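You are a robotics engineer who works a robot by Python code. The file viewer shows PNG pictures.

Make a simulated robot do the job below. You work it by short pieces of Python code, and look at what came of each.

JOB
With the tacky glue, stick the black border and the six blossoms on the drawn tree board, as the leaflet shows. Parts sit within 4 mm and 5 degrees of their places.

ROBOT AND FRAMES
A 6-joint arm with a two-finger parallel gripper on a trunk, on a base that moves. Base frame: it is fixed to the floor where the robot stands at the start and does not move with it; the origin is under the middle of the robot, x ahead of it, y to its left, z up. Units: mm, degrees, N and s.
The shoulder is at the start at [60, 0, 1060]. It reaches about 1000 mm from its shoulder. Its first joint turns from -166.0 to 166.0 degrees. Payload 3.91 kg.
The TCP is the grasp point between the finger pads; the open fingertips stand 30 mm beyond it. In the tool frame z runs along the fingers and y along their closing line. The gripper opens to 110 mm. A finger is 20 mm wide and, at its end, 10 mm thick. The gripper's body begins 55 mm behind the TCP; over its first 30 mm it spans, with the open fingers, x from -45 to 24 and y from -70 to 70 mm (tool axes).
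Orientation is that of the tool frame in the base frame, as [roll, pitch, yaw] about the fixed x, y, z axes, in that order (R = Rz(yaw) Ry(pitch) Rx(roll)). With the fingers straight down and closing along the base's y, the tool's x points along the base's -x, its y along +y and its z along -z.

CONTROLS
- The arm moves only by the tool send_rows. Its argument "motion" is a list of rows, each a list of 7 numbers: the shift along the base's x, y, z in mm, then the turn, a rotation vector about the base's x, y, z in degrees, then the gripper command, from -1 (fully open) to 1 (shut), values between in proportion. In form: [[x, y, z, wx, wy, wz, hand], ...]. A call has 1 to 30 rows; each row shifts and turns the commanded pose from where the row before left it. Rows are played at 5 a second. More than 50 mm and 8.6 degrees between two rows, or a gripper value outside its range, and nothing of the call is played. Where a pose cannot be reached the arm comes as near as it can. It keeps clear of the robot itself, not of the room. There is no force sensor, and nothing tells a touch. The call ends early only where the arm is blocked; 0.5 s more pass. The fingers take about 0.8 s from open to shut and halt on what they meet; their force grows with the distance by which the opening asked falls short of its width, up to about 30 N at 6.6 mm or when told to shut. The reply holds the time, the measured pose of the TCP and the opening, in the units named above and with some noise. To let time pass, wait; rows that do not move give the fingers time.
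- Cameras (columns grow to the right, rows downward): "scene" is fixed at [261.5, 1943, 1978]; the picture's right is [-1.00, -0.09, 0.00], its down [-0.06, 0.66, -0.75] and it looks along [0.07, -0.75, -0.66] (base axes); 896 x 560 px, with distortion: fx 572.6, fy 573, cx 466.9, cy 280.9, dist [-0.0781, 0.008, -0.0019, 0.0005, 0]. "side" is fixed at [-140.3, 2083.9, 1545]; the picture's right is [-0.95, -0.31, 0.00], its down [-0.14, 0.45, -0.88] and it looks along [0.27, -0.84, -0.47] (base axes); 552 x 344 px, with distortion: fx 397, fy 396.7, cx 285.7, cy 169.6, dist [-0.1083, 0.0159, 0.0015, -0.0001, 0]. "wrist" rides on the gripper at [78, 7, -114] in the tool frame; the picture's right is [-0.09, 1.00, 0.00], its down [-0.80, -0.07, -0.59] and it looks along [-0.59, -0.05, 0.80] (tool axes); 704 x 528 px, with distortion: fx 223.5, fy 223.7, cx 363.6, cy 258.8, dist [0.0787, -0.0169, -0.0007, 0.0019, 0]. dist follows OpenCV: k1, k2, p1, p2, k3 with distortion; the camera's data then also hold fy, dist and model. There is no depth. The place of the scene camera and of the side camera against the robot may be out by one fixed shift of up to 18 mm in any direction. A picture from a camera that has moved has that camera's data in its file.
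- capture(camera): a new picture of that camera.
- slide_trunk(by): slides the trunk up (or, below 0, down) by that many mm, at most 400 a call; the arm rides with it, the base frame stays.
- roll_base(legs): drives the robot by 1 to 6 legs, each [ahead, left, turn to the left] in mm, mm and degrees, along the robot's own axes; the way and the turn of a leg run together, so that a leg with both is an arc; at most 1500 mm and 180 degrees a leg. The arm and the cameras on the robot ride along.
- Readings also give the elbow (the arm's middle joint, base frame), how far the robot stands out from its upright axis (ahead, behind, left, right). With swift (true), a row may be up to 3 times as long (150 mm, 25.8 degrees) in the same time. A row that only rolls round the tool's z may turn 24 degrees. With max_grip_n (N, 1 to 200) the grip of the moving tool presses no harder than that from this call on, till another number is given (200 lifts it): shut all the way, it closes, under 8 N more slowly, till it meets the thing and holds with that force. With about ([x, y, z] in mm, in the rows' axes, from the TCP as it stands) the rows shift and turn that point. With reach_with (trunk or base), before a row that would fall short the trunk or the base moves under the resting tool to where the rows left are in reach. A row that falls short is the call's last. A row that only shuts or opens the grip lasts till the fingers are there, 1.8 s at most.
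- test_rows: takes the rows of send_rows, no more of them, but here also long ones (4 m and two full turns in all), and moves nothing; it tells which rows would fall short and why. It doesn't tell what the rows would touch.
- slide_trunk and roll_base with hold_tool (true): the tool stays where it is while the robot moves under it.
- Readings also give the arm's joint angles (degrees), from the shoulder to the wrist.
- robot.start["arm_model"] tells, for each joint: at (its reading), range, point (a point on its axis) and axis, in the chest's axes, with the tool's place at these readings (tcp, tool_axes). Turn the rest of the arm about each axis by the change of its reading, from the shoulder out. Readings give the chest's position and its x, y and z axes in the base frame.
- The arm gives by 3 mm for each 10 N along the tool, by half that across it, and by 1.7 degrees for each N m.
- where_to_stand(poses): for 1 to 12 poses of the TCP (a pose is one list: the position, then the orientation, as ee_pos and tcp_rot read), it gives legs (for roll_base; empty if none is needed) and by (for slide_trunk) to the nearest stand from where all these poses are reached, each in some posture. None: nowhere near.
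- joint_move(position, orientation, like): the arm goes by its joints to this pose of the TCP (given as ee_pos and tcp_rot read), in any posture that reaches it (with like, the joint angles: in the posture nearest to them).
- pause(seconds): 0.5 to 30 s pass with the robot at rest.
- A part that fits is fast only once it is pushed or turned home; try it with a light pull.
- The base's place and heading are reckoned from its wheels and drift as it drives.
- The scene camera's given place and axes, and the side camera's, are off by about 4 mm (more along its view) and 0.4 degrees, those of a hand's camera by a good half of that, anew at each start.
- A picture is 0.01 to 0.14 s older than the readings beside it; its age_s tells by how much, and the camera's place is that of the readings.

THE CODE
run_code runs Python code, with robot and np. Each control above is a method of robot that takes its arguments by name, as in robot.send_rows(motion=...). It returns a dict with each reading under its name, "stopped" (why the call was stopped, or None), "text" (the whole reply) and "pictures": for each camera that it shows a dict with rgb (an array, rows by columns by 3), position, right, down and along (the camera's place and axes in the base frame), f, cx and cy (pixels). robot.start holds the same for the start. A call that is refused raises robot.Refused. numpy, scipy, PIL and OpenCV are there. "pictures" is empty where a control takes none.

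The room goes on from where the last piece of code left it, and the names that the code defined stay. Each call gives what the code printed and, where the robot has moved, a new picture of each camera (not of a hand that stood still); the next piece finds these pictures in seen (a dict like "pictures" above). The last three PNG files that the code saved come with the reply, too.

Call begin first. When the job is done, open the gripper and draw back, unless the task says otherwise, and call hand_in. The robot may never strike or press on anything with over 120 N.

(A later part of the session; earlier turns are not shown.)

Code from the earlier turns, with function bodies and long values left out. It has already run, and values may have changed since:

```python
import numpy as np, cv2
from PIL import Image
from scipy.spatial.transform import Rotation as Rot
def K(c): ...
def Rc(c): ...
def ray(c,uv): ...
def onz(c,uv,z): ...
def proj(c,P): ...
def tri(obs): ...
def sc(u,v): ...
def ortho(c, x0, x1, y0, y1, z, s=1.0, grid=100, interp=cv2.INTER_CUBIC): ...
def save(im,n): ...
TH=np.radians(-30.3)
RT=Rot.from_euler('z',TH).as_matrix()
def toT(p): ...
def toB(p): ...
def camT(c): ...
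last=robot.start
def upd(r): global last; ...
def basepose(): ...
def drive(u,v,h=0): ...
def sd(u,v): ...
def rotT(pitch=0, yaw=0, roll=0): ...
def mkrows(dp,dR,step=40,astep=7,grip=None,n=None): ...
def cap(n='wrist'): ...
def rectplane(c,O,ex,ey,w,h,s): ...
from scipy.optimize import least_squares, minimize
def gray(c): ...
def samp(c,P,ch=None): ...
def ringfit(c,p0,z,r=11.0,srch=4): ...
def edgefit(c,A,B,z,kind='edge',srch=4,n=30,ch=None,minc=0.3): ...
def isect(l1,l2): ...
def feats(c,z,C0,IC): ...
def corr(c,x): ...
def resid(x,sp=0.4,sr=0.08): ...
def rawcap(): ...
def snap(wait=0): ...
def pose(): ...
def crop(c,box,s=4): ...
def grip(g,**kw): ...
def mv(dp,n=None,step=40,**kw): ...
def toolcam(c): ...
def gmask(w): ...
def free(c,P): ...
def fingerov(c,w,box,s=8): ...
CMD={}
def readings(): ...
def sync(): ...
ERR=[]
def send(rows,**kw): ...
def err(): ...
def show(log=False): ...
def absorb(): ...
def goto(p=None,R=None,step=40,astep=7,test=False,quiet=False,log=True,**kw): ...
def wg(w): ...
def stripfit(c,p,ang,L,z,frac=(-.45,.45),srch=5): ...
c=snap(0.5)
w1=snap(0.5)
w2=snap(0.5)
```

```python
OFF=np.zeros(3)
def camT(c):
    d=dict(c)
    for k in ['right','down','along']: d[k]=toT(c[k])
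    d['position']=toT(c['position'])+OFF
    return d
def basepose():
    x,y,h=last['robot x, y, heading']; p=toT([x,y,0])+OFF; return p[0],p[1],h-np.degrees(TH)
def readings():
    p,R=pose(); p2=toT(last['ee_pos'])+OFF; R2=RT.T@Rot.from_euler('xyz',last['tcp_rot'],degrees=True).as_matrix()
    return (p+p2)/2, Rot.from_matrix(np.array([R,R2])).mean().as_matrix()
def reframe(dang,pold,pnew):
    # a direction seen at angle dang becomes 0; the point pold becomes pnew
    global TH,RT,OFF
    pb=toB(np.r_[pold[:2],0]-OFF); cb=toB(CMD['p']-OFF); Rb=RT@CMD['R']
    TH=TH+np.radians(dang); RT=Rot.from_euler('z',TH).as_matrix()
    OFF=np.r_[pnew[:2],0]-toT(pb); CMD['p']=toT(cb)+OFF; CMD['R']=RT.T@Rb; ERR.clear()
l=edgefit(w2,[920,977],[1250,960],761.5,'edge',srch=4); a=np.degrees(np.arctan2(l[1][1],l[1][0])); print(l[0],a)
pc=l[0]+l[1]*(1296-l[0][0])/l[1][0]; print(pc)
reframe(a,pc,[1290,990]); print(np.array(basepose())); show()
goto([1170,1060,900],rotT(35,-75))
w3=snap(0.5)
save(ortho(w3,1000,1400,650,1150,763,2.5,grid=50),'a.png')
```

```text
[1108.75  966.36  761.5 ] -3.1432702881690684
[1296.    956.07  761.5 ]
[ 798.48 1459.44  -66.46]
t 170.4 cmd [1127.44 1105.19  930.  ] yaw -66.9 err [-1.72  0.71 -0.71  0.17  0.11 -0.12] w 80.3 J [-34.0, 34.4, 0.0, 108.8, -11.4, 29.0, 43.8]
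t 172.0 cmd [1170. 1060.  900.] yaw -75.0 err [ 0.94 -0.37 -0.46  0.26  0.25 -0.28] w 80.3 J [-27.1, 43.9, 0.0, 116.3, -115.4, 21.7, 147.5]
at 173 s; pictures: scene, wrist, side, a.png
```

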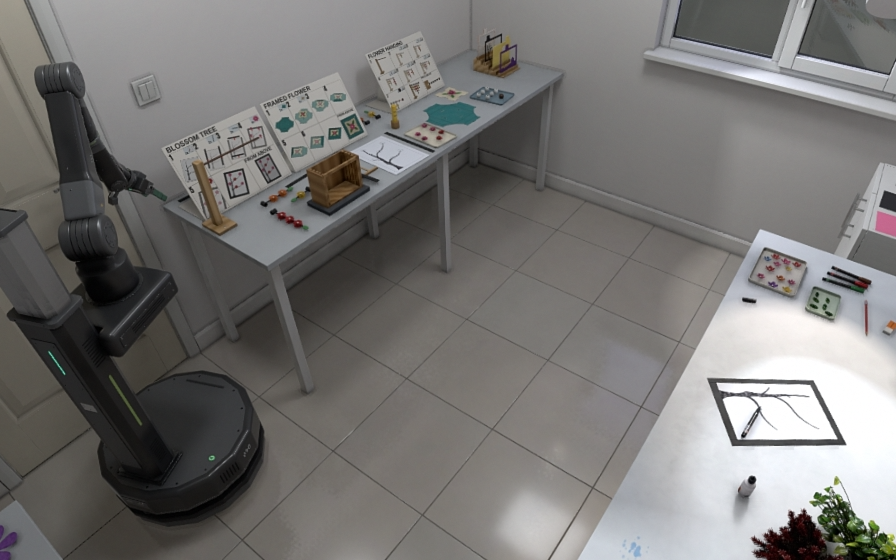

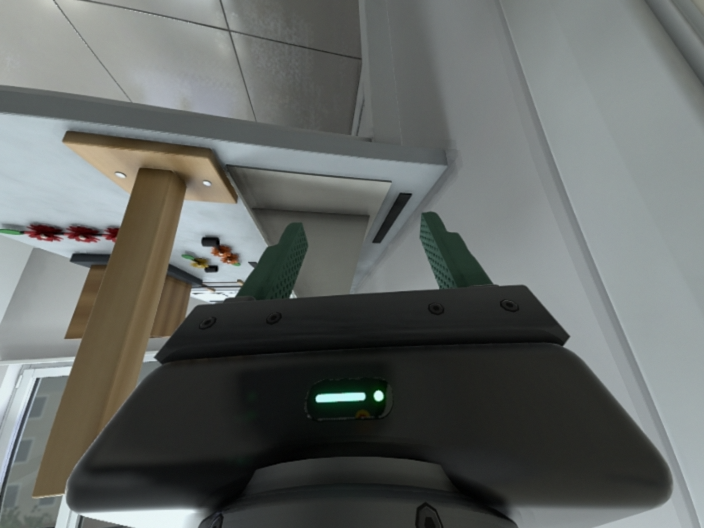

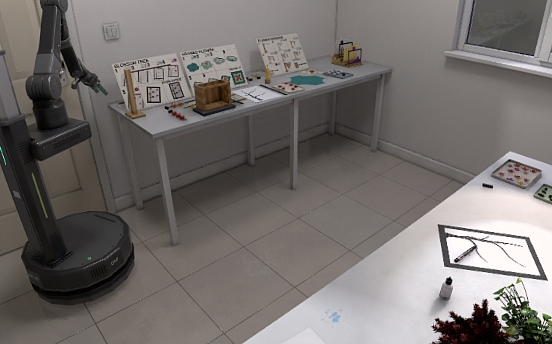

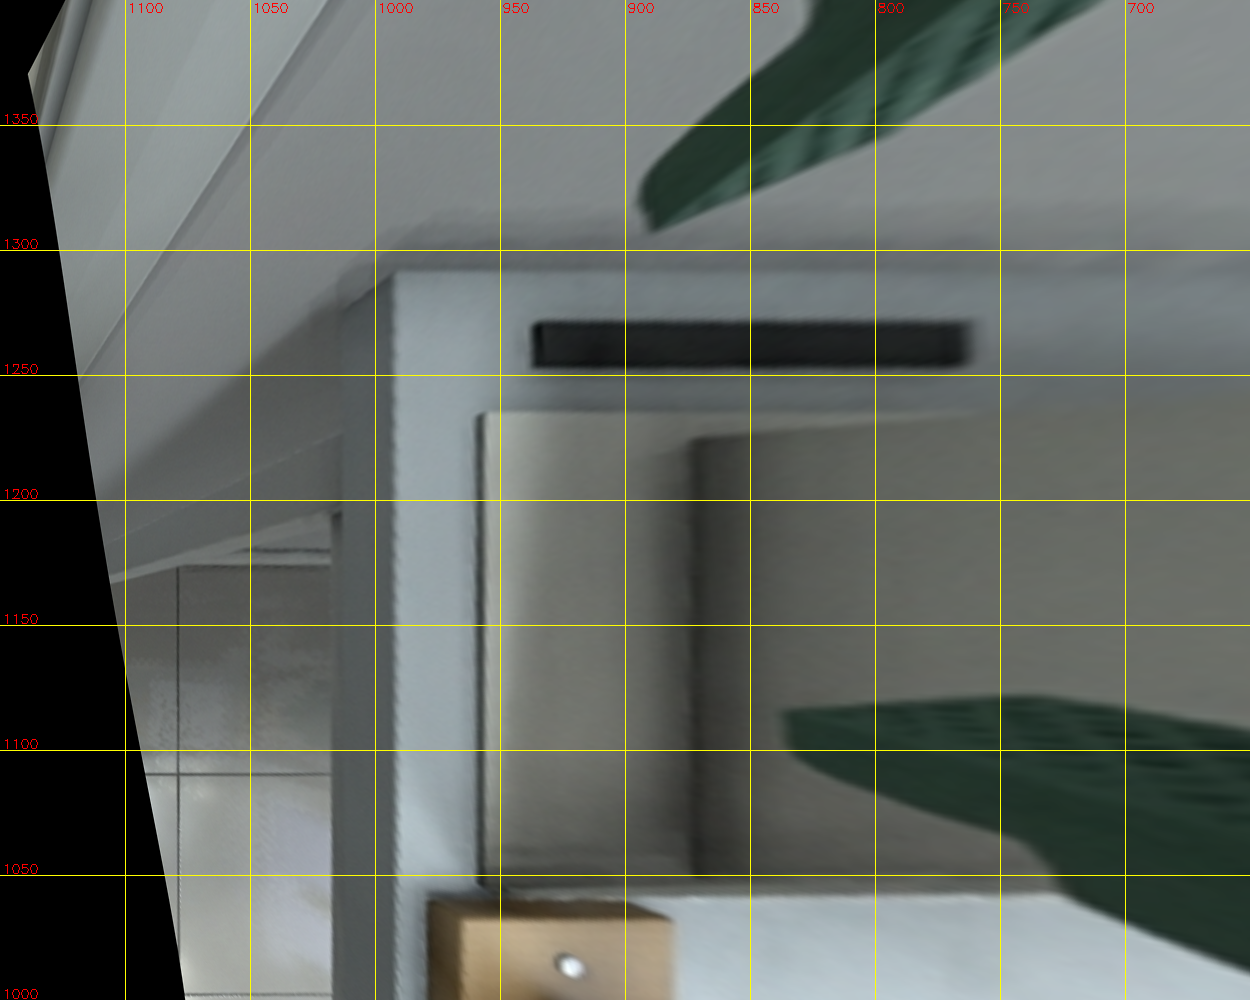

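```python
def boxpts(x,y,z,n=5): return np.array(np.meshgrid(np.linspace(*x,n),np.linspace(*y,n),np.linspace(*z,n))).reshape(3,-1).T
aa=np.linspace(0,2*np.pi,16,endpoint=False)
GP=np.vstack([boxpts((-45,24),(-70,70),(-125,-55)),boxpts((50,105),(-35,45),(-140,-92)),np.array([(52*np.cos(a),52*np.sin(a),z) for a in aa for z in (-130,-160,-190,-220,-255)])])
def dbox(P,lo,hi): return np.linalg.norm(np.maximum(0,np.maximum(np.array(lo)-P,P-np.array(hi))),axis=1)
def clear(p,R):
    P=p+GP@R.T
    wall=np.where(P[:,1]>1070,1283,1299)-P[:,0]
    a=np.array([1046,762.]);b=np.array([1205,1035.]); q=P[:,[0,2]]; t=np.clip((q-a)@(b-a)/((b-a)@(b-a)),0,1)
    dl=np.hypot(np.linalg.norm(q-a-t[:,None]*(b-a),axis=1),np.maximum(0,P[:,1]-960))
    return np.array([wall.min(),dl.min(),dbox(P,(1050,500,760),(1225,875,1000)).min(),dbox(P,(650,-900,730),(1291,992,765)).min(),dbox(P,(985,925,760),(1025,970,1040)).min(),dbox(P,(1230,1180,950),(1300,1350,1130)).min()])
def Rtool(pitch,yaw,spin): return rotT(pitch,yaw)@Rot.from_euler('z',spin,degrees=True).as_matrix()
TIP=np.array([(x,y,29.3) for x in (-10,10) for y in (-9,9)])
def tcp_for(contact,R):
    q=TIP@R.T; zmin=q[:,2].min(); low=q[q[:,2]<zmin+0.3].mean(0); return np.array(contact)-low
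res=[]
for pit in range(25,70,5):
  for yaw in range(-90,-20,5):
    for spin in (0,-90,90,-45,45,-20,20):
        R=Rtool(pit,yaw,spin); cl=np.min([clear(tcp_for([1262,v,763.5],R),R) for v in (925,985)],0)
        res.append((cl.min(),pit,yaw,spin,cl))
res.sort(key=lambda r:-r[0])
for r in res[:10]: print(r)
print()
for r in [r for r in res if r[3]==0][:8]: print(r)
```

```text
(np.float64(13.681644046936299), 55, -40, 20, array([13.68, 14.39, 24.7 , 18.99, 72.31, 84.  ]))
(np.float64(12.061353965097624), 50, -45, 45, array([15.27, 13.61, 39.59, 12.06, 83.63, 68.53]))
(np.float64(11.188746364821327), 60, -40, 20, array([18.4 , 13.09, 28.7 , 11.19, 70.98, 93.8 ]))
(np.float64(10.761572766894272), 65, -65, -90, array([11.35, 22.29, 78.84, 10.76, 90.78, 43.26]))
(np.float64(10.376372354560317), 60, -65, -90, array([10.38, 17.64, 70.23, 16.67, 90.82, 27.89]))
(np.float64(10.28379234182944), 60, -45, 20, array([10.28, 14.88, 36.89, 11.19, 89.32, 80.42]))
(np.float64(9.669029611437281), 45, -45, 45, array([ 9.67, 12.75, 36.27, 20.61, 83.43, 64.28]))
(np.float64(9.491740513774289), 65, -60, -90, array([18.33, 12.84, 75.25,  9.49, 77.75, 55.94]))
(np.float64(9.373264037653042), 60, -35, 20, array([ 26.54,  12.22,  20.67,   9.37,  53.4 , 103.6 ]))
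(np.float64(9.143484530861087), 50, -50, 45, array([ 9.14, 16.88, 48.83, 12.06, 96.43, 53.5 ]))

(np.float64(8.161043866514547), 55, -45, 0, array([ 8.16, 17.95, 27.02, 11.57, 83.77, 74.73]))
(np.float64(7.8480971060457705), 50, -45, 0, array([ 7.85, 21.01, 21.17, 17.53, 84.61, 68.23]))
(np.float64(6.624391065175063), 45, -40, 0, array([ 7.88,  6.62,  9.69, 17.68, 67.91, 79.27]))
(np.float64(6.434351882175803), 60, -45, 0, array([ 9.78, 15.48, 32.68,  6.43, 84.55, 85.58]))
(np.float64(6.3541895946284574), 50, -40, 0, array([14.39,  9.6 , 15.16,  6.35, 65.87, 83.75]))
(np.float64(4.206176673430036), 55, -50, 0, array([ 4.21, 19.66, 33.74, 20.7 , 97.83, 58.66]))
(np.float64(2.3026889105129476), 65, -45, 0, array([ 9.09, 13.97, 38.09,  2.3 , 83.91, 95.29]))
(np.float64(2.171587503625233), 60, -50, 0, array([ 2.17, 17.86, 39.86, 16.84, 94.66, 71.  ]))
at 173 s; pictures: none, as the robot has not moved
```

```python
res=[]
for w in (50,70,90,110):
  TIPw=np.array([(x,w/2+y,29.3) for x in (-10,10) for y in (1,9)])
  FP=np.vstack([boxpts((-10,10),(-w/2-12,-w/2),(-55,30),3)])
  for pit in range(30,65,5):
    for yaw in range(-95,-50,5):
      for spin in (-30,-20,-12,12,20,30):
        R=Rtool(pit,yaw,spin); q=TIPw@R.T; low=q[np.argmin(q[:,2])]
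        other=(FP@R.T)[:,2].min()-low[2]
        if other<10: continue
        cl=np.min([clear(np.array([1262,v,763.5])-low,R) for v in (915,985)],0)
        res.append((round(cl.min(),1),w,pit,yaw,spin,round(other),cl,low))
res.sort(key=lambda r:-r[0])
for r in res[:14]: print(r)
```

```text
(np.float64(10.7), 70, 60, -70, -12, 14, array([13.42, 10.7 , 37.96, 19.66, 89.57, 39.95]), array([ 43.93,  -0.94, -31.04]))
(np.float64(10.5), 90, 60, -80, -12, 17, array([10.52, 17.66, 53.64, 26.48, 99.67, 13.59]), array([ 52.55,  -5.83, -32.84]))
(np.float64(9.9), 90, 60, -70, -30, 43, array([10.7 ,  9.95, 29.77, 19.29, 79.34, 34.26]), array([ 41.83,   7.2 , -45.53]))
(np.float64(9.5), 70, 55, -70, -20, 22, array([10.3 ,  9.53, 25.81, 21.72, 94.39, 29.27]), array([ 39.05,   3.59, -36.83]))
(np.float64(9.3), 50, 60, -65, -12, 10, array([12.6 ,  9.26, 33.83, 12.37, 89.26, 46.96]), array([ 35.42,  -2.18, -29.24]))
(np.float64(9.1), 90, 60, -75, -20, 29, array([ 9.07, 12.93, 39.79, 24.26, 93.49, 25.49]), array([ 48.67,   1.2 , -38.78]))
(np.float64(9.1), 110, 60, -80, -12, 21, array([19.97,  9.1 , 50.91, 27.85, 89.87, 22.95]), array([ 62.  ,  -3.11, -34.64]))
(np.float64(8.9), 110, 60, -80, -20, 35, array([13.19,  8.93, 45.28, 27.6 , 93.39, 15.58]), array([ 57.55,   0.27, -41.74]))
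(np.float64(8.4), 70, 60, -70, -20, 23, array([ 8.38, 12.46, 35.8 , 15.38, 92.77, 34.97]), array([ 40.14,   0.61, -35.82]))
(np.float64(8.4), 110, 60, -75, -30, 51, array([10.38,  8.43, 32.24, 26.79, 81.75, 24.91]), array([ 50.01,   8.18, -49.86]))
(np.float64(7.9), 90, 60, -75, -12, 17, array([18.97,  7.92, 43.65, 26.39, 90.51, 32.27]), array([ 52.86,  -1.23, -32.84]))
(np.float64(7.7), 70, 45, -75, -12, 11, array([  7.96,   7.73,  18.74,  44.6 , 101.04,   9.75]), array([ 41.46,   3.52, -34.1 ]))
(np.float64(7.3), 70, 50, -75, -12, 12, array([  7.93,   7.28,  28.36,  38.18, 100.31,   9.82]), array([ 42.22,   0.67, -33.33]))
(np.float64(7.2), 50, 60, -65, -20, 17, array([ 8.64, 14.72, 33.27,  7.2 , 93.21, 42.83]), array([ 32.14,  -1.41, -32.86]))
at 173 s; pictures: none, as the robot has not moved
```

```python
goto([1130,1110,1000],rotT(45,-72))
w4=snap(0.5)
save(w4['rgb'],'b.png')
im=w4['rgb'].copy()
def draw(c,segs,s=2):
    im=np.array(Image.fromarray(c['rgb']).resize((704*s,528*s),Image.BICUBIC))
    for A,B in segs:
        uv=proj(c,np.linspace(A,B,30))
        for u,v in uv: cv2.circle(im,(int((u+.5)*s),int((v+.5)*s)),1,(255,0,0),-1)
    return im
segs=[([1046,957,762],[1205,957,1035]),([1299,1070,762],[1299,1070,1200]),([1299,700,762],[1299,1070,762]),([1205,957,1035],[1205,540,1035])]
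save(draw(w4,segs),'b.png'); save(draw(w3,segs),'a.png')
```

```text
t 173.7 cmd [1130. 1110. 1000.] yaw -72.0 err [-2.63  3.18  0.65  0.09  0.27  0.09] w 80.3 J [-31.3, 25.7, 0.0, 129.4, -117.1, 28.2, 147.7]
at 174 s; pictures: scene, wrist, side, b.png, a.png
```

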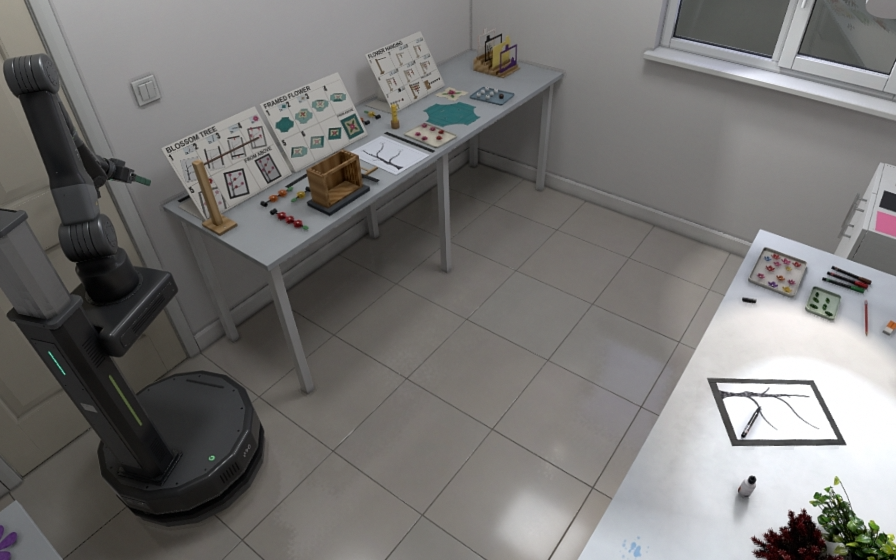

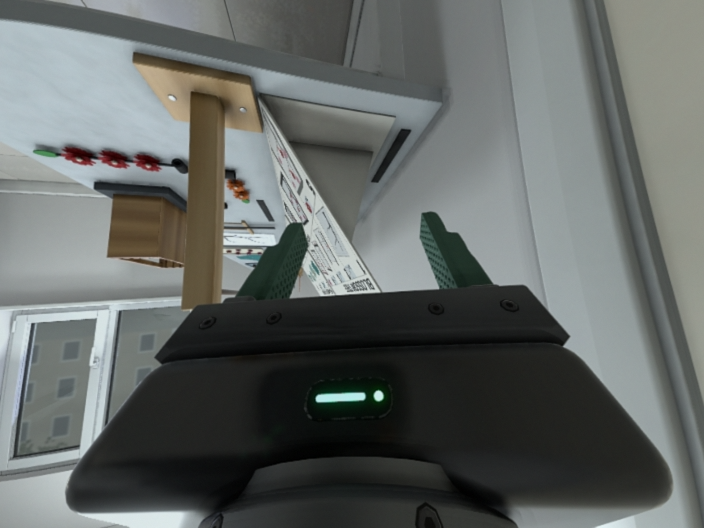

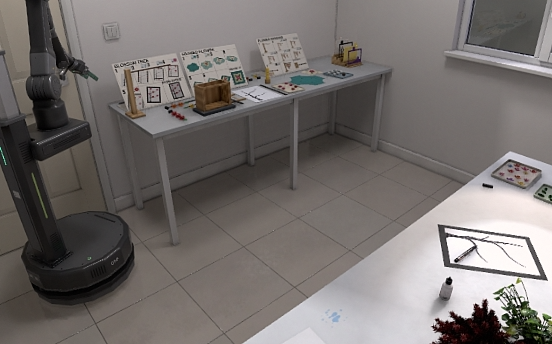

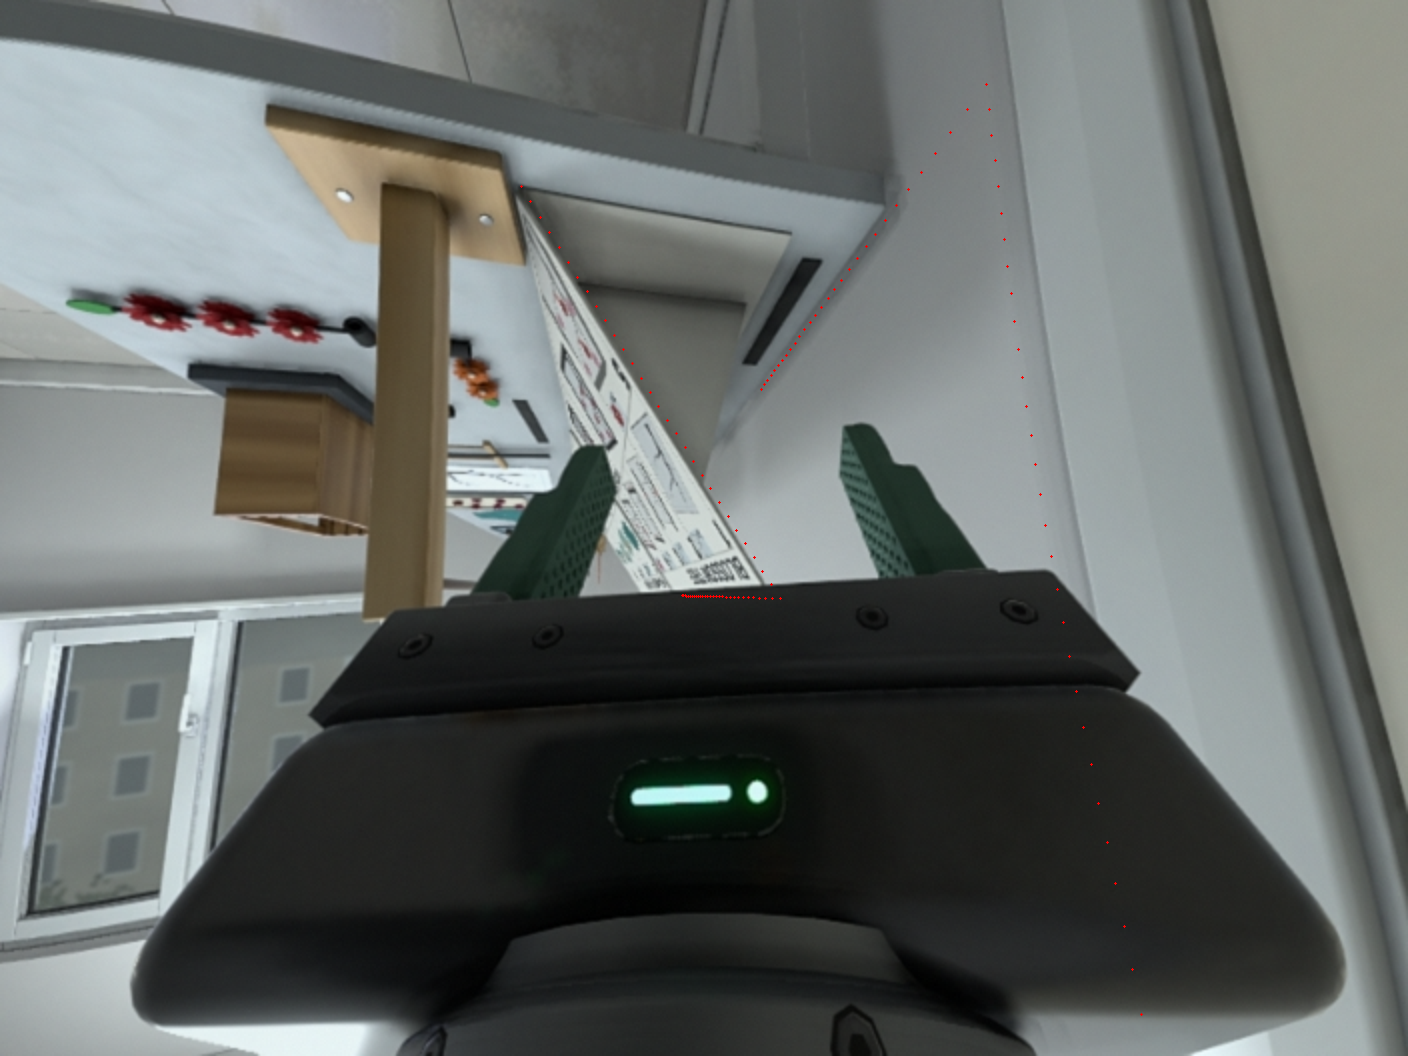

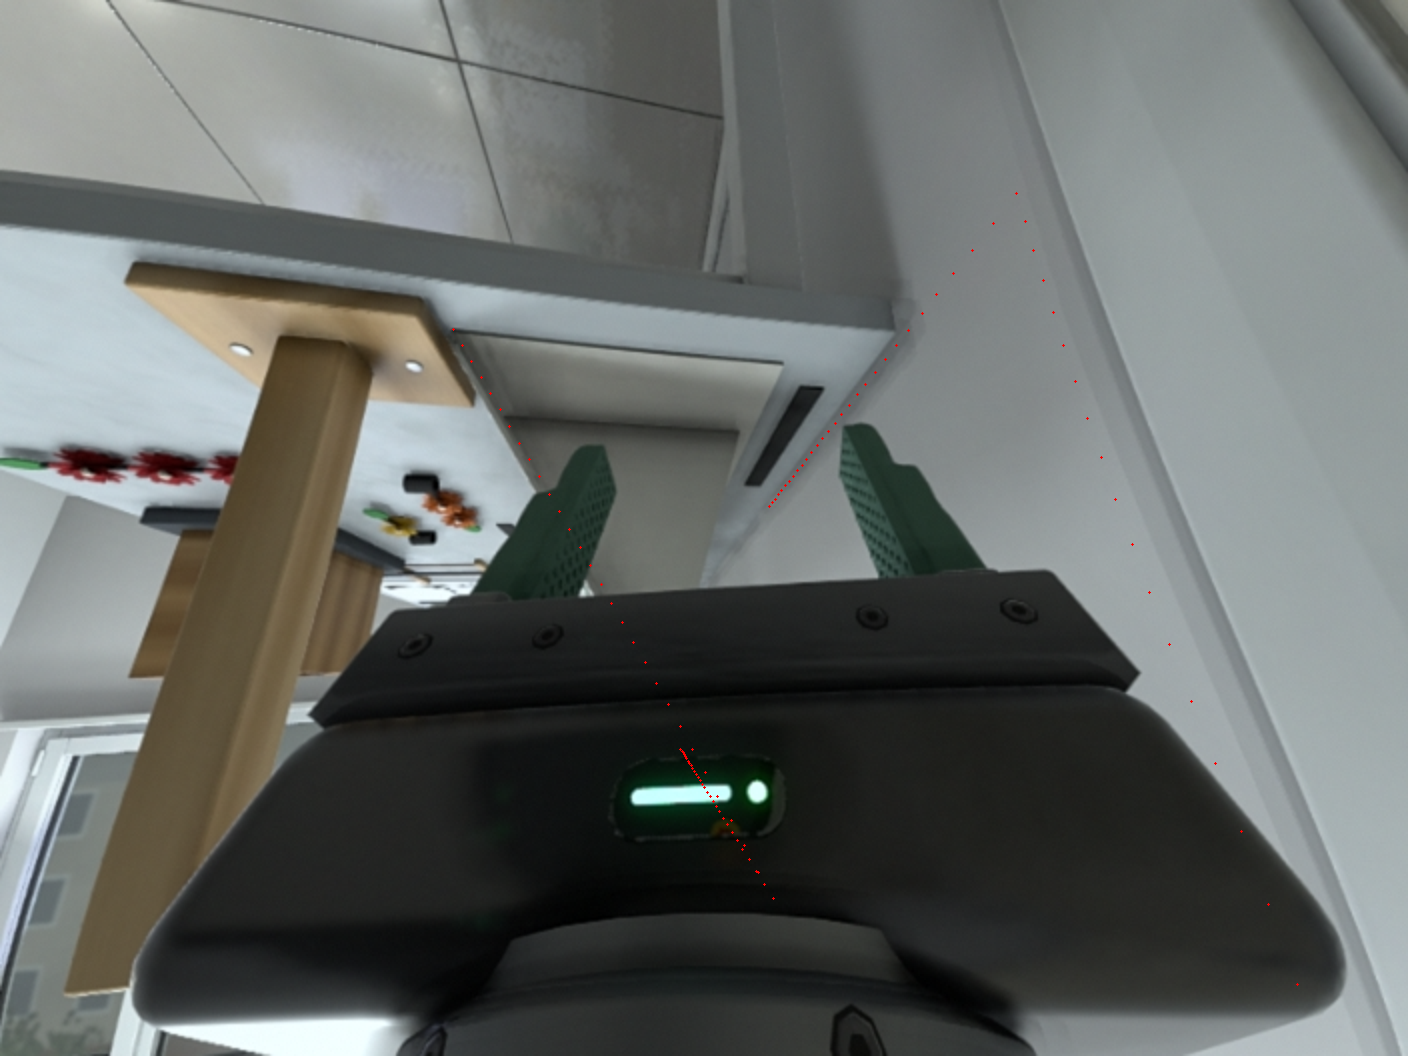

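```python
def tri2(obs):
    A=np.zeros((2,2));b=np.zeros(2)
    for c,uv in obs:
        d=ray(c,uv)[0][:2]; d/=np.linalg.norm(d); M=np.eye(2)-np.outer(d,d);A+=M;b+=M@c['position'][:2]
    return np.linalg.solve(A,b)
print(tri2([(w3,[499,5]),(w4,[501,5])]))
save(ortho(w4,1150,1450,700,1300,0,2,grid=25),'a.png')
def clear(p,R,WALL=1305):
    P=p+GP@R.T
    wall=np.where(P[:,1]>1070,WALL-16,WALL)-P[:,0]
    a=np.array([1044,762.]);b=np.array([1202,1035.]); q=P[:,[0,2]]; t=np.clip((q-a)@(b-a)/((b-a)@(b-a)),0,1)
    dl=np.hypot(np.linalg.norm(q-a-t[:,None]*(b-a),axis=1),np.maximum(0,P[:,1]-959))
    return np.array([wall.min(),dl.min(),dbox(P,(1050,500,760),(1225,875,1000)).min(),dbox(P,(650,-900,730),(1291,992,765)).min(),dbox(P,(985,925,760),(1025,970,1040)).min(),dbox(P,(1230,1180,950),(1300,1350,1130)).min()])
res=[]
for w in (0,30,50,70,90,110):
  TIPw=np.array([(x,w/2+y,29.3) for x in (-10,10) for y in (1,9)])
  FP=np.vstack([boxpts((-10,10),(-w/2-12,-w/2),(-55,30),3)])
  for pit in range(35,70,5):
    for yaw in range(-90,-30,5):
      for spin in (-30,-20,-12,-7):
        R=Rtool(pit,yaw,spin); q=TIPw@R.T; low=q[np.argmin(q[:,2])]
        other=(FP@R.T)[:,2].min()-low[2]
        if other<9 and w>10: continue
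        cl=np.min([clear(np.array([1261,v,763.5])-low,R) for v in (927,985)],0)
        res.append((round(cl.min(),1),w,pit,yaw,spin,round(other),cl,low))
res.sort(key=lambda r:-r[0])
for r in res[:14]: print(r)
```

```text
[1298.26 1084.4 ]
(np.float64(23.3), 70, 65, -70, -12, 15, array([23.34, 23.38, 58.79, 24.58, 92.65, 53.24]), array([ 44.84,  -3.43, -29.54]))
(np.float64(22.8), 110, 65, -85, -7, 13, array([22.83, 24.84, 87.25, 27.33, 97.39, 23.89]), array([ 63.73, -13.56, -28.45]))
(np.float64(20.7), 90, 65, -80, -7, 11, array([ 20.67,  27.02,  78.02,  26.28, 100.44,  30.97]), array([ 54.98, -10.19, -27.34]))
(np.float64(20.7), 90, 65, -75, -12, 18, array([24.3 , 20.66, 64.88, 26.3 , 92.63, 43.02]), array([ 53.59,  -3.94, -31.42]))
(np.float64(20.6), 90, 65, -75, -7, 11, array([28.41, 20.61, 67.23, 25.01, 92.18, 47.05]), array([ 55.66,  -5.36, -27.34]))
(np.float64(19.5), 110, 65, -75, -30, 54, array([19.52, 21.41, 56.09, 25.05, 86.23, 33.56]), array([ 51.13,   4.  , -49.23]))
(np.float64(19.4), 50, 60, -65, -12, 10, array([19.6 , 19.42, 45.83, 23.97, 91.53, 47.78]), array([ 35.42,  -2.18, -29.24]))
(np.float64(19.1), 110, 65, -80, -20, 37, array([19.06, 22.27, 68.06, 26.33, 94.37, 26.43]), array([ 58.17,  -3.28, -40.74]))
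(np.float64(18.9), 90, 60, -80, -7, 10, array([ 21.76,  23.17,  69.37,  31.92, 100.25,  18.91]), array([ 54.56,  -7.77, -28.94]))
(np.float64(18.3), 110, 65, -80, -12, 22, array([25.88, 18.25, 72.48, 26.68, 91.01, 33.15]), array([ 62.52,  -6.03, -33.31]))
(np.float64(18.2), 70, 65, -70, -20, 24, array([18.16, 26.92, 57.58, 23.55, 95.47, 47.41]), array([ 41.19,  -2.27, -34.54]))
(np.float64(18.2), 90, 65, -75, -20, 30, array([18.24, 23.76, 62.1 , 25.7 , 95.76, 37.07]), array([ 49.54,  -2.03, -37.64]))
(np.float64(18.2), 110, 65, -85, -12, 22, array([18.25, 25.81, 83.31, 27.12, 97.62, 20.77]), array([ 61.76, -11.46, -33.31]))
(np.float64(17.9), 110, 65, -80, -7, 13, array([30.36, 17.91, 75.79, 26.41, 90.59, 37.67]), array([ 64.67,  -7.96, -28.45]))
at 174 s; pictures: a.png
```

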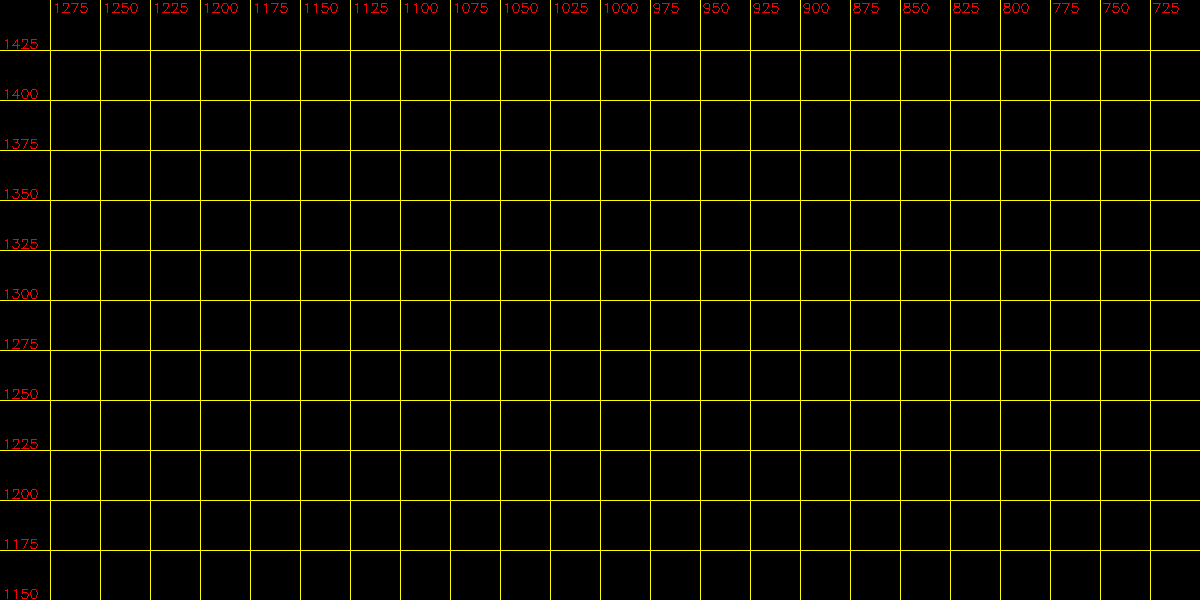

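```python
AM=robot.start['arm_model']; JI=[0,1,3,4,5,6]
def fk(q):
    R=np.eye(3);t=np.zeros(3);pts=[]
    for i,a in zip(JI,q):
        ax=np.array(AM['axis'][i]);ax/=np.linalg.norm(ax);p=np.array(AM['point'][i])
        pts.append(R@p+t)
        Ri=Rot.from_rotvec(ax*np.radians(a-AM['at'][i])).as_matrix()
        t=t+R@(p-Ri@p); R=R@Ri
    return R@np.array(AM['tcp'])+t,R@np.array(AM['tool_axes']).T,pts
def chestT():
    return toT(last['chest position'])+OFF, RT.T@np.array(last['chest axes']).T
def ik(p,R,q0,ch=None):
    cp,cR=ch or chestT(); pl=(np.array(p)-cp)@cR; Rl=cR.T@R
    def f(q):
        a,b,_=fk(q); return np.r_[a-pl,Rot.from_matrix(b@Rl.T).as_rotvec()*200]
    o=least_squares(f,q0); return np.round(o.x,0),round(o.cost,1),np.round([cp+cR@x for x in fk(o.x)[2]][2::2])
def qnow(): return [last['joint angles'][i] for i in JI]
print(ik(CMD['p'],CMD['R'],qnow()),qnow(),chestT())
RD=Rtool(64,-70,-12); TIPw=np.array([(x,35+y,29.3) for x in (-10,10) for y in (1,9)]); q=TIPw@RD.T; LOW=q[np.argmin(q[:,2])]; print(LOW)
RP=Rtool(90,-55,-90); print(RP)
for dz,dv in ((0,0),(-150,0),(-150,100),(-250,100)):
  cp,cR=chestT(); ch=(cp+[0,dv,dz],cR); print(dz,dv)
  for q0 in ([-30,50,110,-117,28,147],[-30,50,110,50,-28,-30]):
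    for p,R in (([1261,927,763.5]-LOW,RD),([1261,1040,800]-LOW,RD),([1262,1010,763]-RP[:,2]*20,RP)):
        r=ik(p,R,q0,ch); print('  ',r[0],r[1],r[2].tolist())
```

```text
(array([ -30.,   26.,  129., -118.,   28.,  148.]), np.float64(0.0), array([[ 939., 1317., 1468.],
       [1085., 1248., 1145.]])) [-31.3, 25.7, 129.3, -117.0, 28.3, 147.7] (array([ 797.36, 1457.14, 1060.6 ]), array([[ 0.4 ,  0.92,  0.  ],
       [-0.92,  0.4 , -0.  ],
       [-0.  , -0.  ,  1.  ]]))
[ 44.66  -2.94 -29.86]
[[-0.82  0.    0.57]
 [-0.57  0.   -0.82]
 [-0.   -1.   -0.  ]]
0 0
   [ -17.   72.   96. -157.   53.  163.] 0.0 [[1076.0, 1103.0, 1241.0], [1153.0, 1103.0, 883.0]]
   [ -29.   66.  111. -147.   62.  166.] 0.0 [[1117.0, 1176.0, 1280.0], [1153.0, 1216.0, 920.0]]
   [ -23.   89.   95. -169.   93.   91.] 0.0 [[1132.0, 1108.0, 1120.0], [1133.0, 1194.0, 763.0]]
   [-31.  70.  86.  45. -46. -30.] 0.0 [[1135.0, 1174.0, 1251.0], [1153.0, 1103.0, 883.0]]
   [-43.  64.  98.  55. -52. -29.] 0.0 [[1155.0, 1256.0, 1294.0], [1153.0, 1216.0, 920.0]]
   [-42.  88.  88.  30. -86. -92.] 0.0 [[1208.0, 1222.0, 1128.0], [1133.0, 1194.0, 763.0]]
-150 0
   [ -17.   52.  103. -151.   41.  155.] 0.0 [[1021.0, 1171.0, 1217.0], [1153.0, 1103.0, 883.0]]
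   [ -30.   43.  116. -138.   48.  153.] 0.0 [[1028.0, 1250.0, 1259.0], [1153.0, 1216.0, 920.0]]
   [ -23.   67.  108. -169.   85.   89.] 0.0 [[1094.0, 1144.0, 1125.0], [1133.0, 1194.0, 763.0]]
   [-29.  50.  90.  58. -35. -49.] 0.0 [[1055.0, 1222.0, 1227.0], [1153.0, 1103.0, 883.0]]
   [-41.  41. 101.  70. -42. -53.] 0.0 [[1038.0, 1297.0, 1270.0], [1153.0, 1216.0, 920.0]]
   [-41.  66. 101.  30. -79. -96.] 0.0 [[1158.0, 1245.0, 1132.0], [1133.0, 1194.0, 763.0]]
-150 100
   [ -10.   56.   89. -156.   31.  153.] 0.0 [[1001.0, 1227.0, 1192.0], [1153.0, 1103.0, 883.0]]
   [ -19.   46.  105. -147.   38.  151.] 0.0 [[1007.0, 1297.0, 1243.0], [1153.0, 1216.0, 920.0]]
   [ -13.   67.   96. -178.   74.   90.] 0.0 [[1047.0, 1200.0, 1122.0], [1133.0, 1194.0, 763.0]]
   [-20.  54.  77.  58. -25. -57.] 0.0 [[1042.0, 1271.0, 1202.0], [1153.0, 1103.0, 883.0]]
   [-30.  44.  91.  64. -33. -56.] 0.0 [[1032.0, 1343.0, 1253.0], [1153.0, 1216.0, 920.0]]
   [-30.  67.  93.  19. -71. -97.] 0.0 [[1123.0, 1279.0, 1125.0], [1133.0, 1194.0, 763.0]]
-250 100
   [ -10.   46.   90. -145.   22.  142.] 0.0 [[973.0, 1277.0, 1147.0], [1153.0, 1103.0, 883.0]]
   [ -20.   35.  104. -133.   29.  136.] 0.0 [[960.0, 1356.0, 1193.0], [1153.0, 1216.0, 920.0]]
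   [ -13.   54.  100. -178.   64.   89.] 0.0 [[1010.0, 1250.0, 1107.0], [1133.0, 1194.0, 763.0]]
   [-17.  43.  75.  86. -18. -89.] 0.0 [[989.0, 1305.0, 1157.0], [1153.0, 1103.0, 883.0]]
   [-26.  32.  88.  88. -26. -85.] 0.0 [[963.0, 1382.0, 1201.0], [1153.0, 1216.0, 920.0]]
   [ -30.   53.   96.   21.  -61. -101.] 0.0 [[1072.0, 1316.0, 1110.0], [1133.0, 1194.0, 763.0]]
at 174 s; pictures: none, as the robot has not moved
```

```python
goto([1150,1090,1030],rotT(45,-72))
upd(robot.slide_trunk(by=-150)); sync(); show()
RP=Rtool(90,-66,-90)
for p,R in (([1261,927,763.5]-LOW,RD),([1261,1030,800]-LOW,RD),([1258,1010,763]-RP[:,2]*20,RP),([1200,1050,800]-RP[:,2]*20,RP)):
    r=ik(p,R,qnow()); print(r[0],r[1],r[2].tolist(),clear(p,R))
def gc(contact,**kw): return goto(np.array(contact,float)-LOW,RD,**kw)
gc([1240,1020,830],step=20,astep=5)
gc([1250,1000,800],step=15)
gc([1255,980,790],step=15)
c=snap(0.5); s4=stripfit(c,[1262,848],-90,174,763.5,frac=(-.48,.2))
save(crop(c,(220,80,560,310),4),'a.png')
```

```text
t 174.9 cmd [1150. 1090. 1030.] yaw -72.0 err [-1.12  0.73  0.36  0.11  0.15  0.05] w 80.3 J [-33.2, 23.8, 0.0, 123.9, -101.3, 26.6, 131.9]
t 177.2 cmd [1148.56 1091.51  880.95] yaw -71.9 err [0. 0. 0. 0. 0. 0.] w 80.3 J [-33.2, 23.9, 0.0, 124.0, -101.9, 26.8, 132.5]
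[ -17.   52.  103. -151.   41.  155.] 0.0 [[1021.0, 1169.0, 1217.0], [1153.0, 1103.0, 883.0]] [28.02 22.58 57.05 25.81 92.68 59.64]
[ -29.   44.  115. -139.   47.  153.] 0.0 [[1026.0, 1243.0, 1258.0], [1153.0, 1206.0, 920.0]] [ 12.02  79.06 160.05 104.41 136.25  29.16]
[ -30.   67.  108. -150.   86.   88.] 0.0 [[1124.0, 1177.0, 1123.0], [1167.0, 1216.0, 763.0]] [ 20.4  119.31 193.75  76.75 135.27 118.57]
[ -30.   62.  121. -151.   93.   92.] 0.0 [[1104.0, 1188.0, 1159.0], [1109.0, 1256.0, 800.0]] [ 78.4  150.66 233.75 116.75 143.58  87.5 ]
t 178.7 cmd [1195.34 1022.94  859.86] yaw -64.7 err [ 1.23  0.77 -0.7   0.14 -0.28  0.09] w 80.3 J [-25.7, 38.1, 0.0, 116.9, -140.8, 43.0, 151.1]
t 179.8 cmd [1205.34 1002.94  829.86] yaw -64.7 err [ 0.47 -0.09 -1.39  0.11 -0.35  0.16] w 80.3 J [-24.0, 43.7, 0.0, 113.6, -144.5, 44.5, 154.0]
t 181.3 cmd [1210.34  982.94  819.86] yaw -64.7 err [ 0.24  0.48 -0.62  0.18 -0.18  0.21] w 80.3 J [-22.2, 45.8, 0.0, 110.8, -146.4, 43.5, 154.3]
strip [1259.06  854.01] ang -90.26 w 21.29 ends [np.float64(-96.49999999999832), np.float64(84.499999999999)]
at 182 s; pictures: scene, wrist, side, a.png
```

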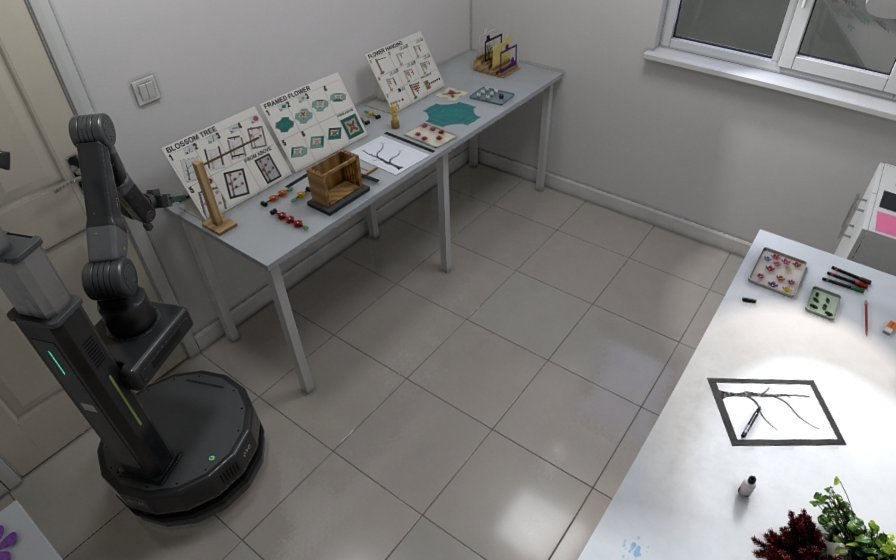

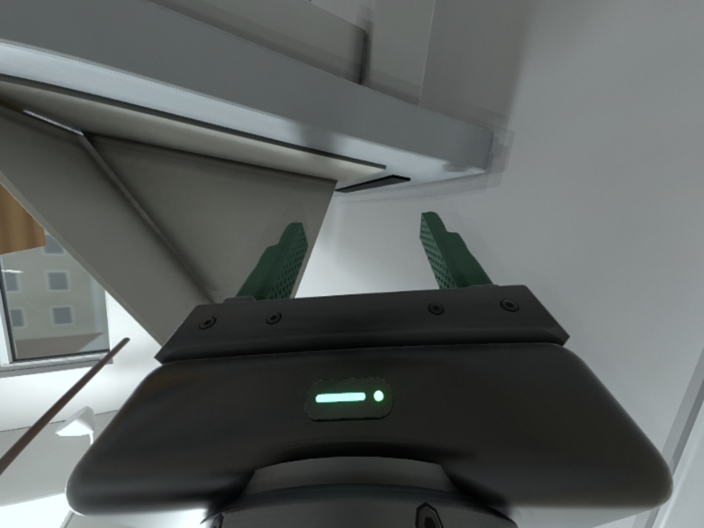

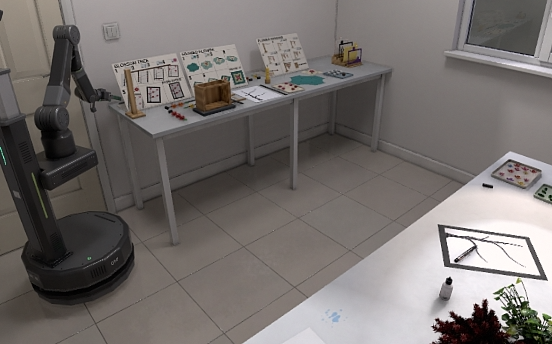

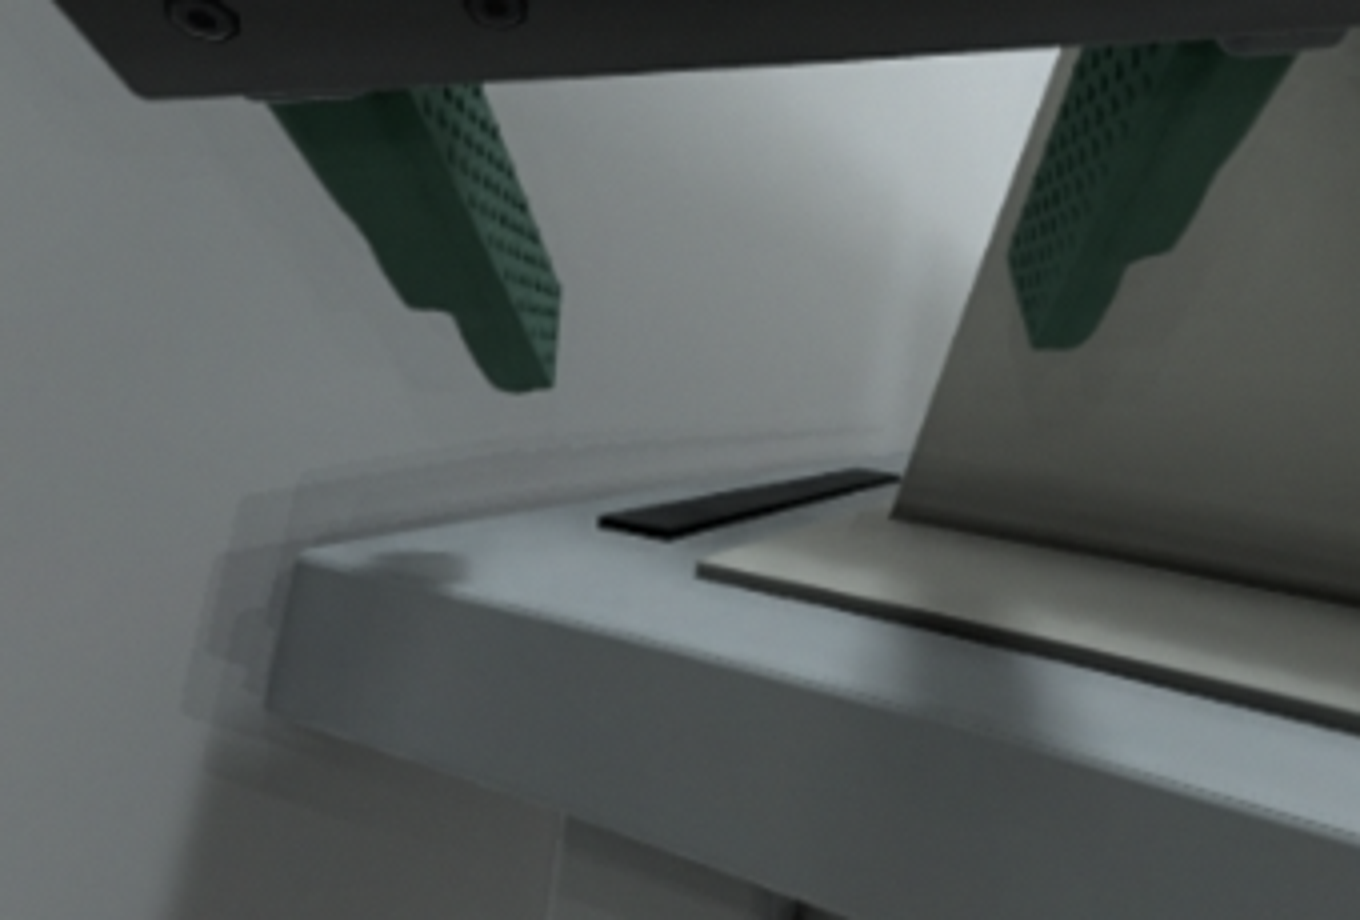

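```python
grip(wg(70)); absorb()
gc([1260,950,780],step=10)
gc([1260,924,774],step=8)
for z in (768,765,763): gc([1260,924,z],step=3,log=False)
c=snap(0.5)
save(crop(c,(320,160,520,290),6),'a.png')
```

```text
width 72.2
absorb [ 0.65  0.39 -0.9   0.14 -0.27  0.15] 3
t 184.7 cmd [1215.34  952.94  809.86] yaw -64.7 err [-1.33 -1.26  1.12 -0.04  0.23 -0.16] w 74.2 J [-19.7, 48.3, 0.0, 106.6, -147.7, 41.7, 153.2]
t 185.9 cmd [1215.34  926.94  803.86] yaw -64.7 err [-1.26 -0.74  0.11 -0.    0.27 -0.19] w 70.4 J [-17.2, 50.0, 0.0, 103.3, -150.0, 39.7, 153.3]
t 186.8 cmd [1215.34  926.94  797.86] yaw -64.7 err [-1.24 -1.16  1.03  0.    0.36 -0.27] w 70.4 J [-17.1, 50.8, 0.0, 103.1, -150.5, 40.2, 153.8]
t 187.5 cmd [1215.34  926.94  794.86] yaw -64.7 err [-1.5  -0.58  0.99 -0.04  0.3  -0.28] w 70.4 J [-17.2, 51.1, 0.0, 103.1, -150.6, 40.5, 154.0]
t 187.9 cmd [1215.34  926.94  792.86] yaw -64.7 err [-1.45 -0.76  1.39 -0.05  0.25 -0.27] w 70.4 J [-17.1, 51.4, 0.0, 103.0, -150.8, 40.7, 154.2]
at 188 s; pictures: scene, wrist, side, a.png
```

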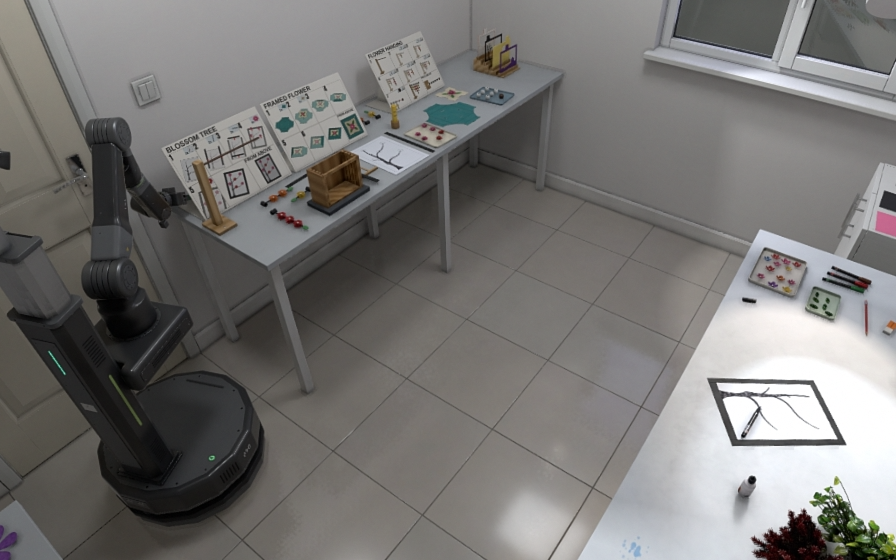

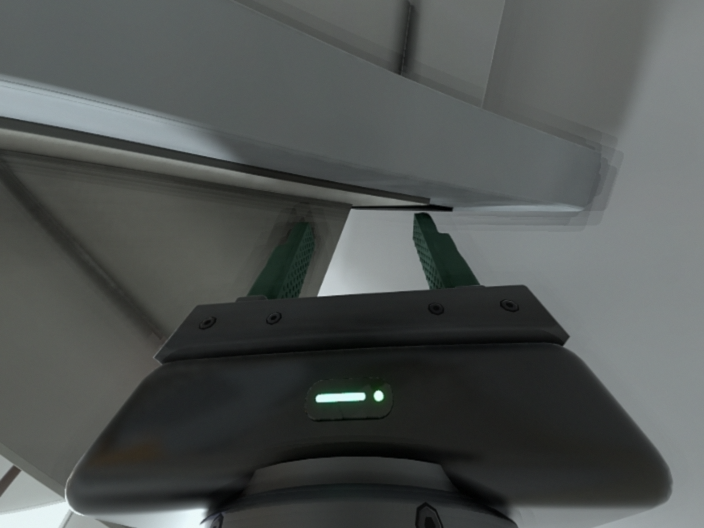

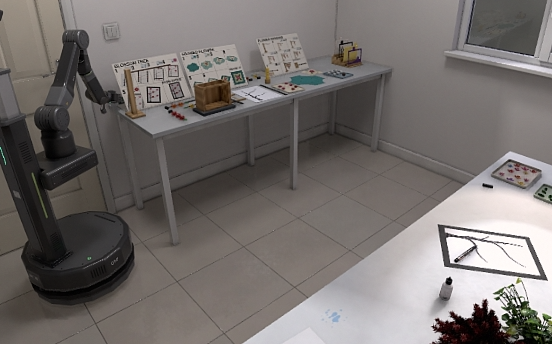

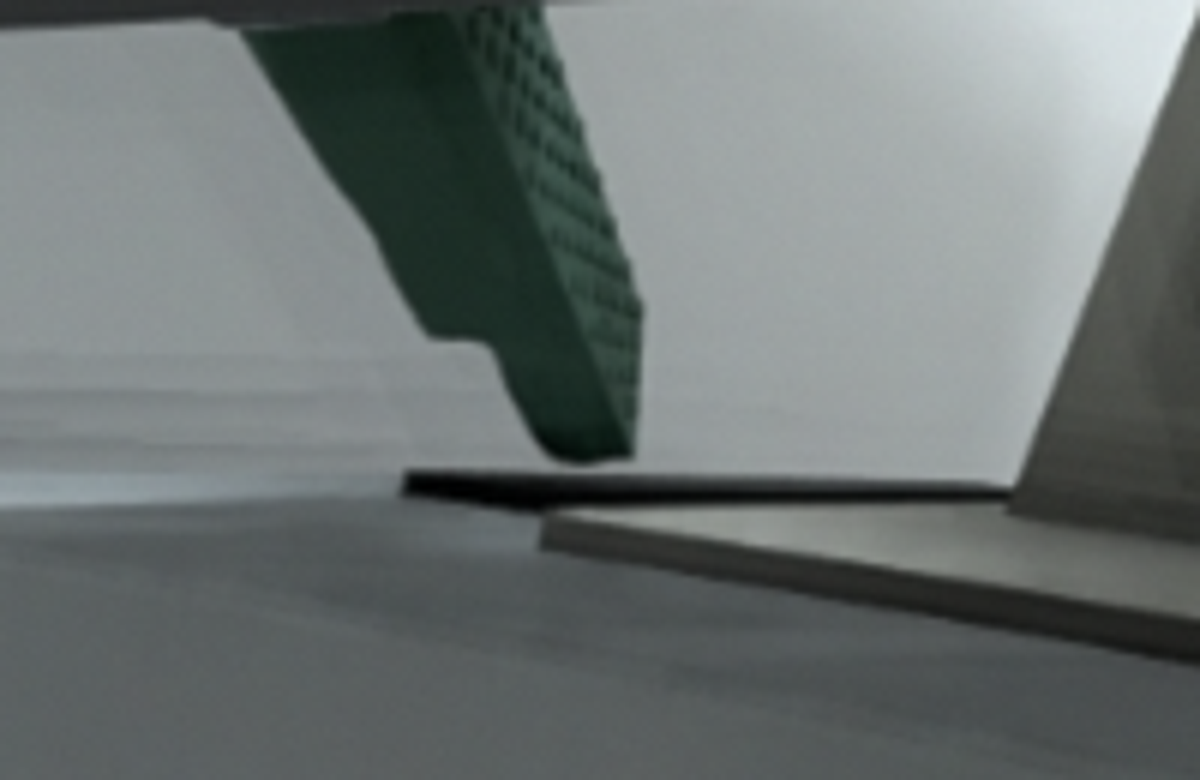

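```python
for z in (761,759.3): gc([1260.5,924,z],step=3,log=False)
c0=snap(0.5)
gc([1260,950,759.3],step=5,log=False)
c1=snap(0.5)
save(np.vstack([crop(c0,(320,160,520,260),6),crop(c1,(320,160,520,260),6)]),'a.png')
```

```text
t 189.0 cmd [1215.84  926.94  790.86] yaw -64.7 err [-2.07 -0.45  0.53 -0.02  0.17 -0.17] w 70.2 J [-17.1, 51.7, 0.0, 103.0, -151.0, 41.0, 154.6]
t 189.7 cmd [1215.84  926.94  789.16] yaw -64.7 err [-1.76 -0.77  1.86 -0.11 -0.21 -0.27] w 69.7 J [-17.1, 52.0, 0.0, 102.9, -151.3, 41.2, 155.1]
t 191.8 cmd [1215.34  952.94  789.16] yaw -64.7 err [-0.36 -2.89  2.66 -0.19 -0.16 -0.35] w 69.7 J [-19.5, 51.2, 0.0, 105.9, -149.3, 43.8, 155.4]
at 192 s; pictures: scene, wrist, side, a.png
```

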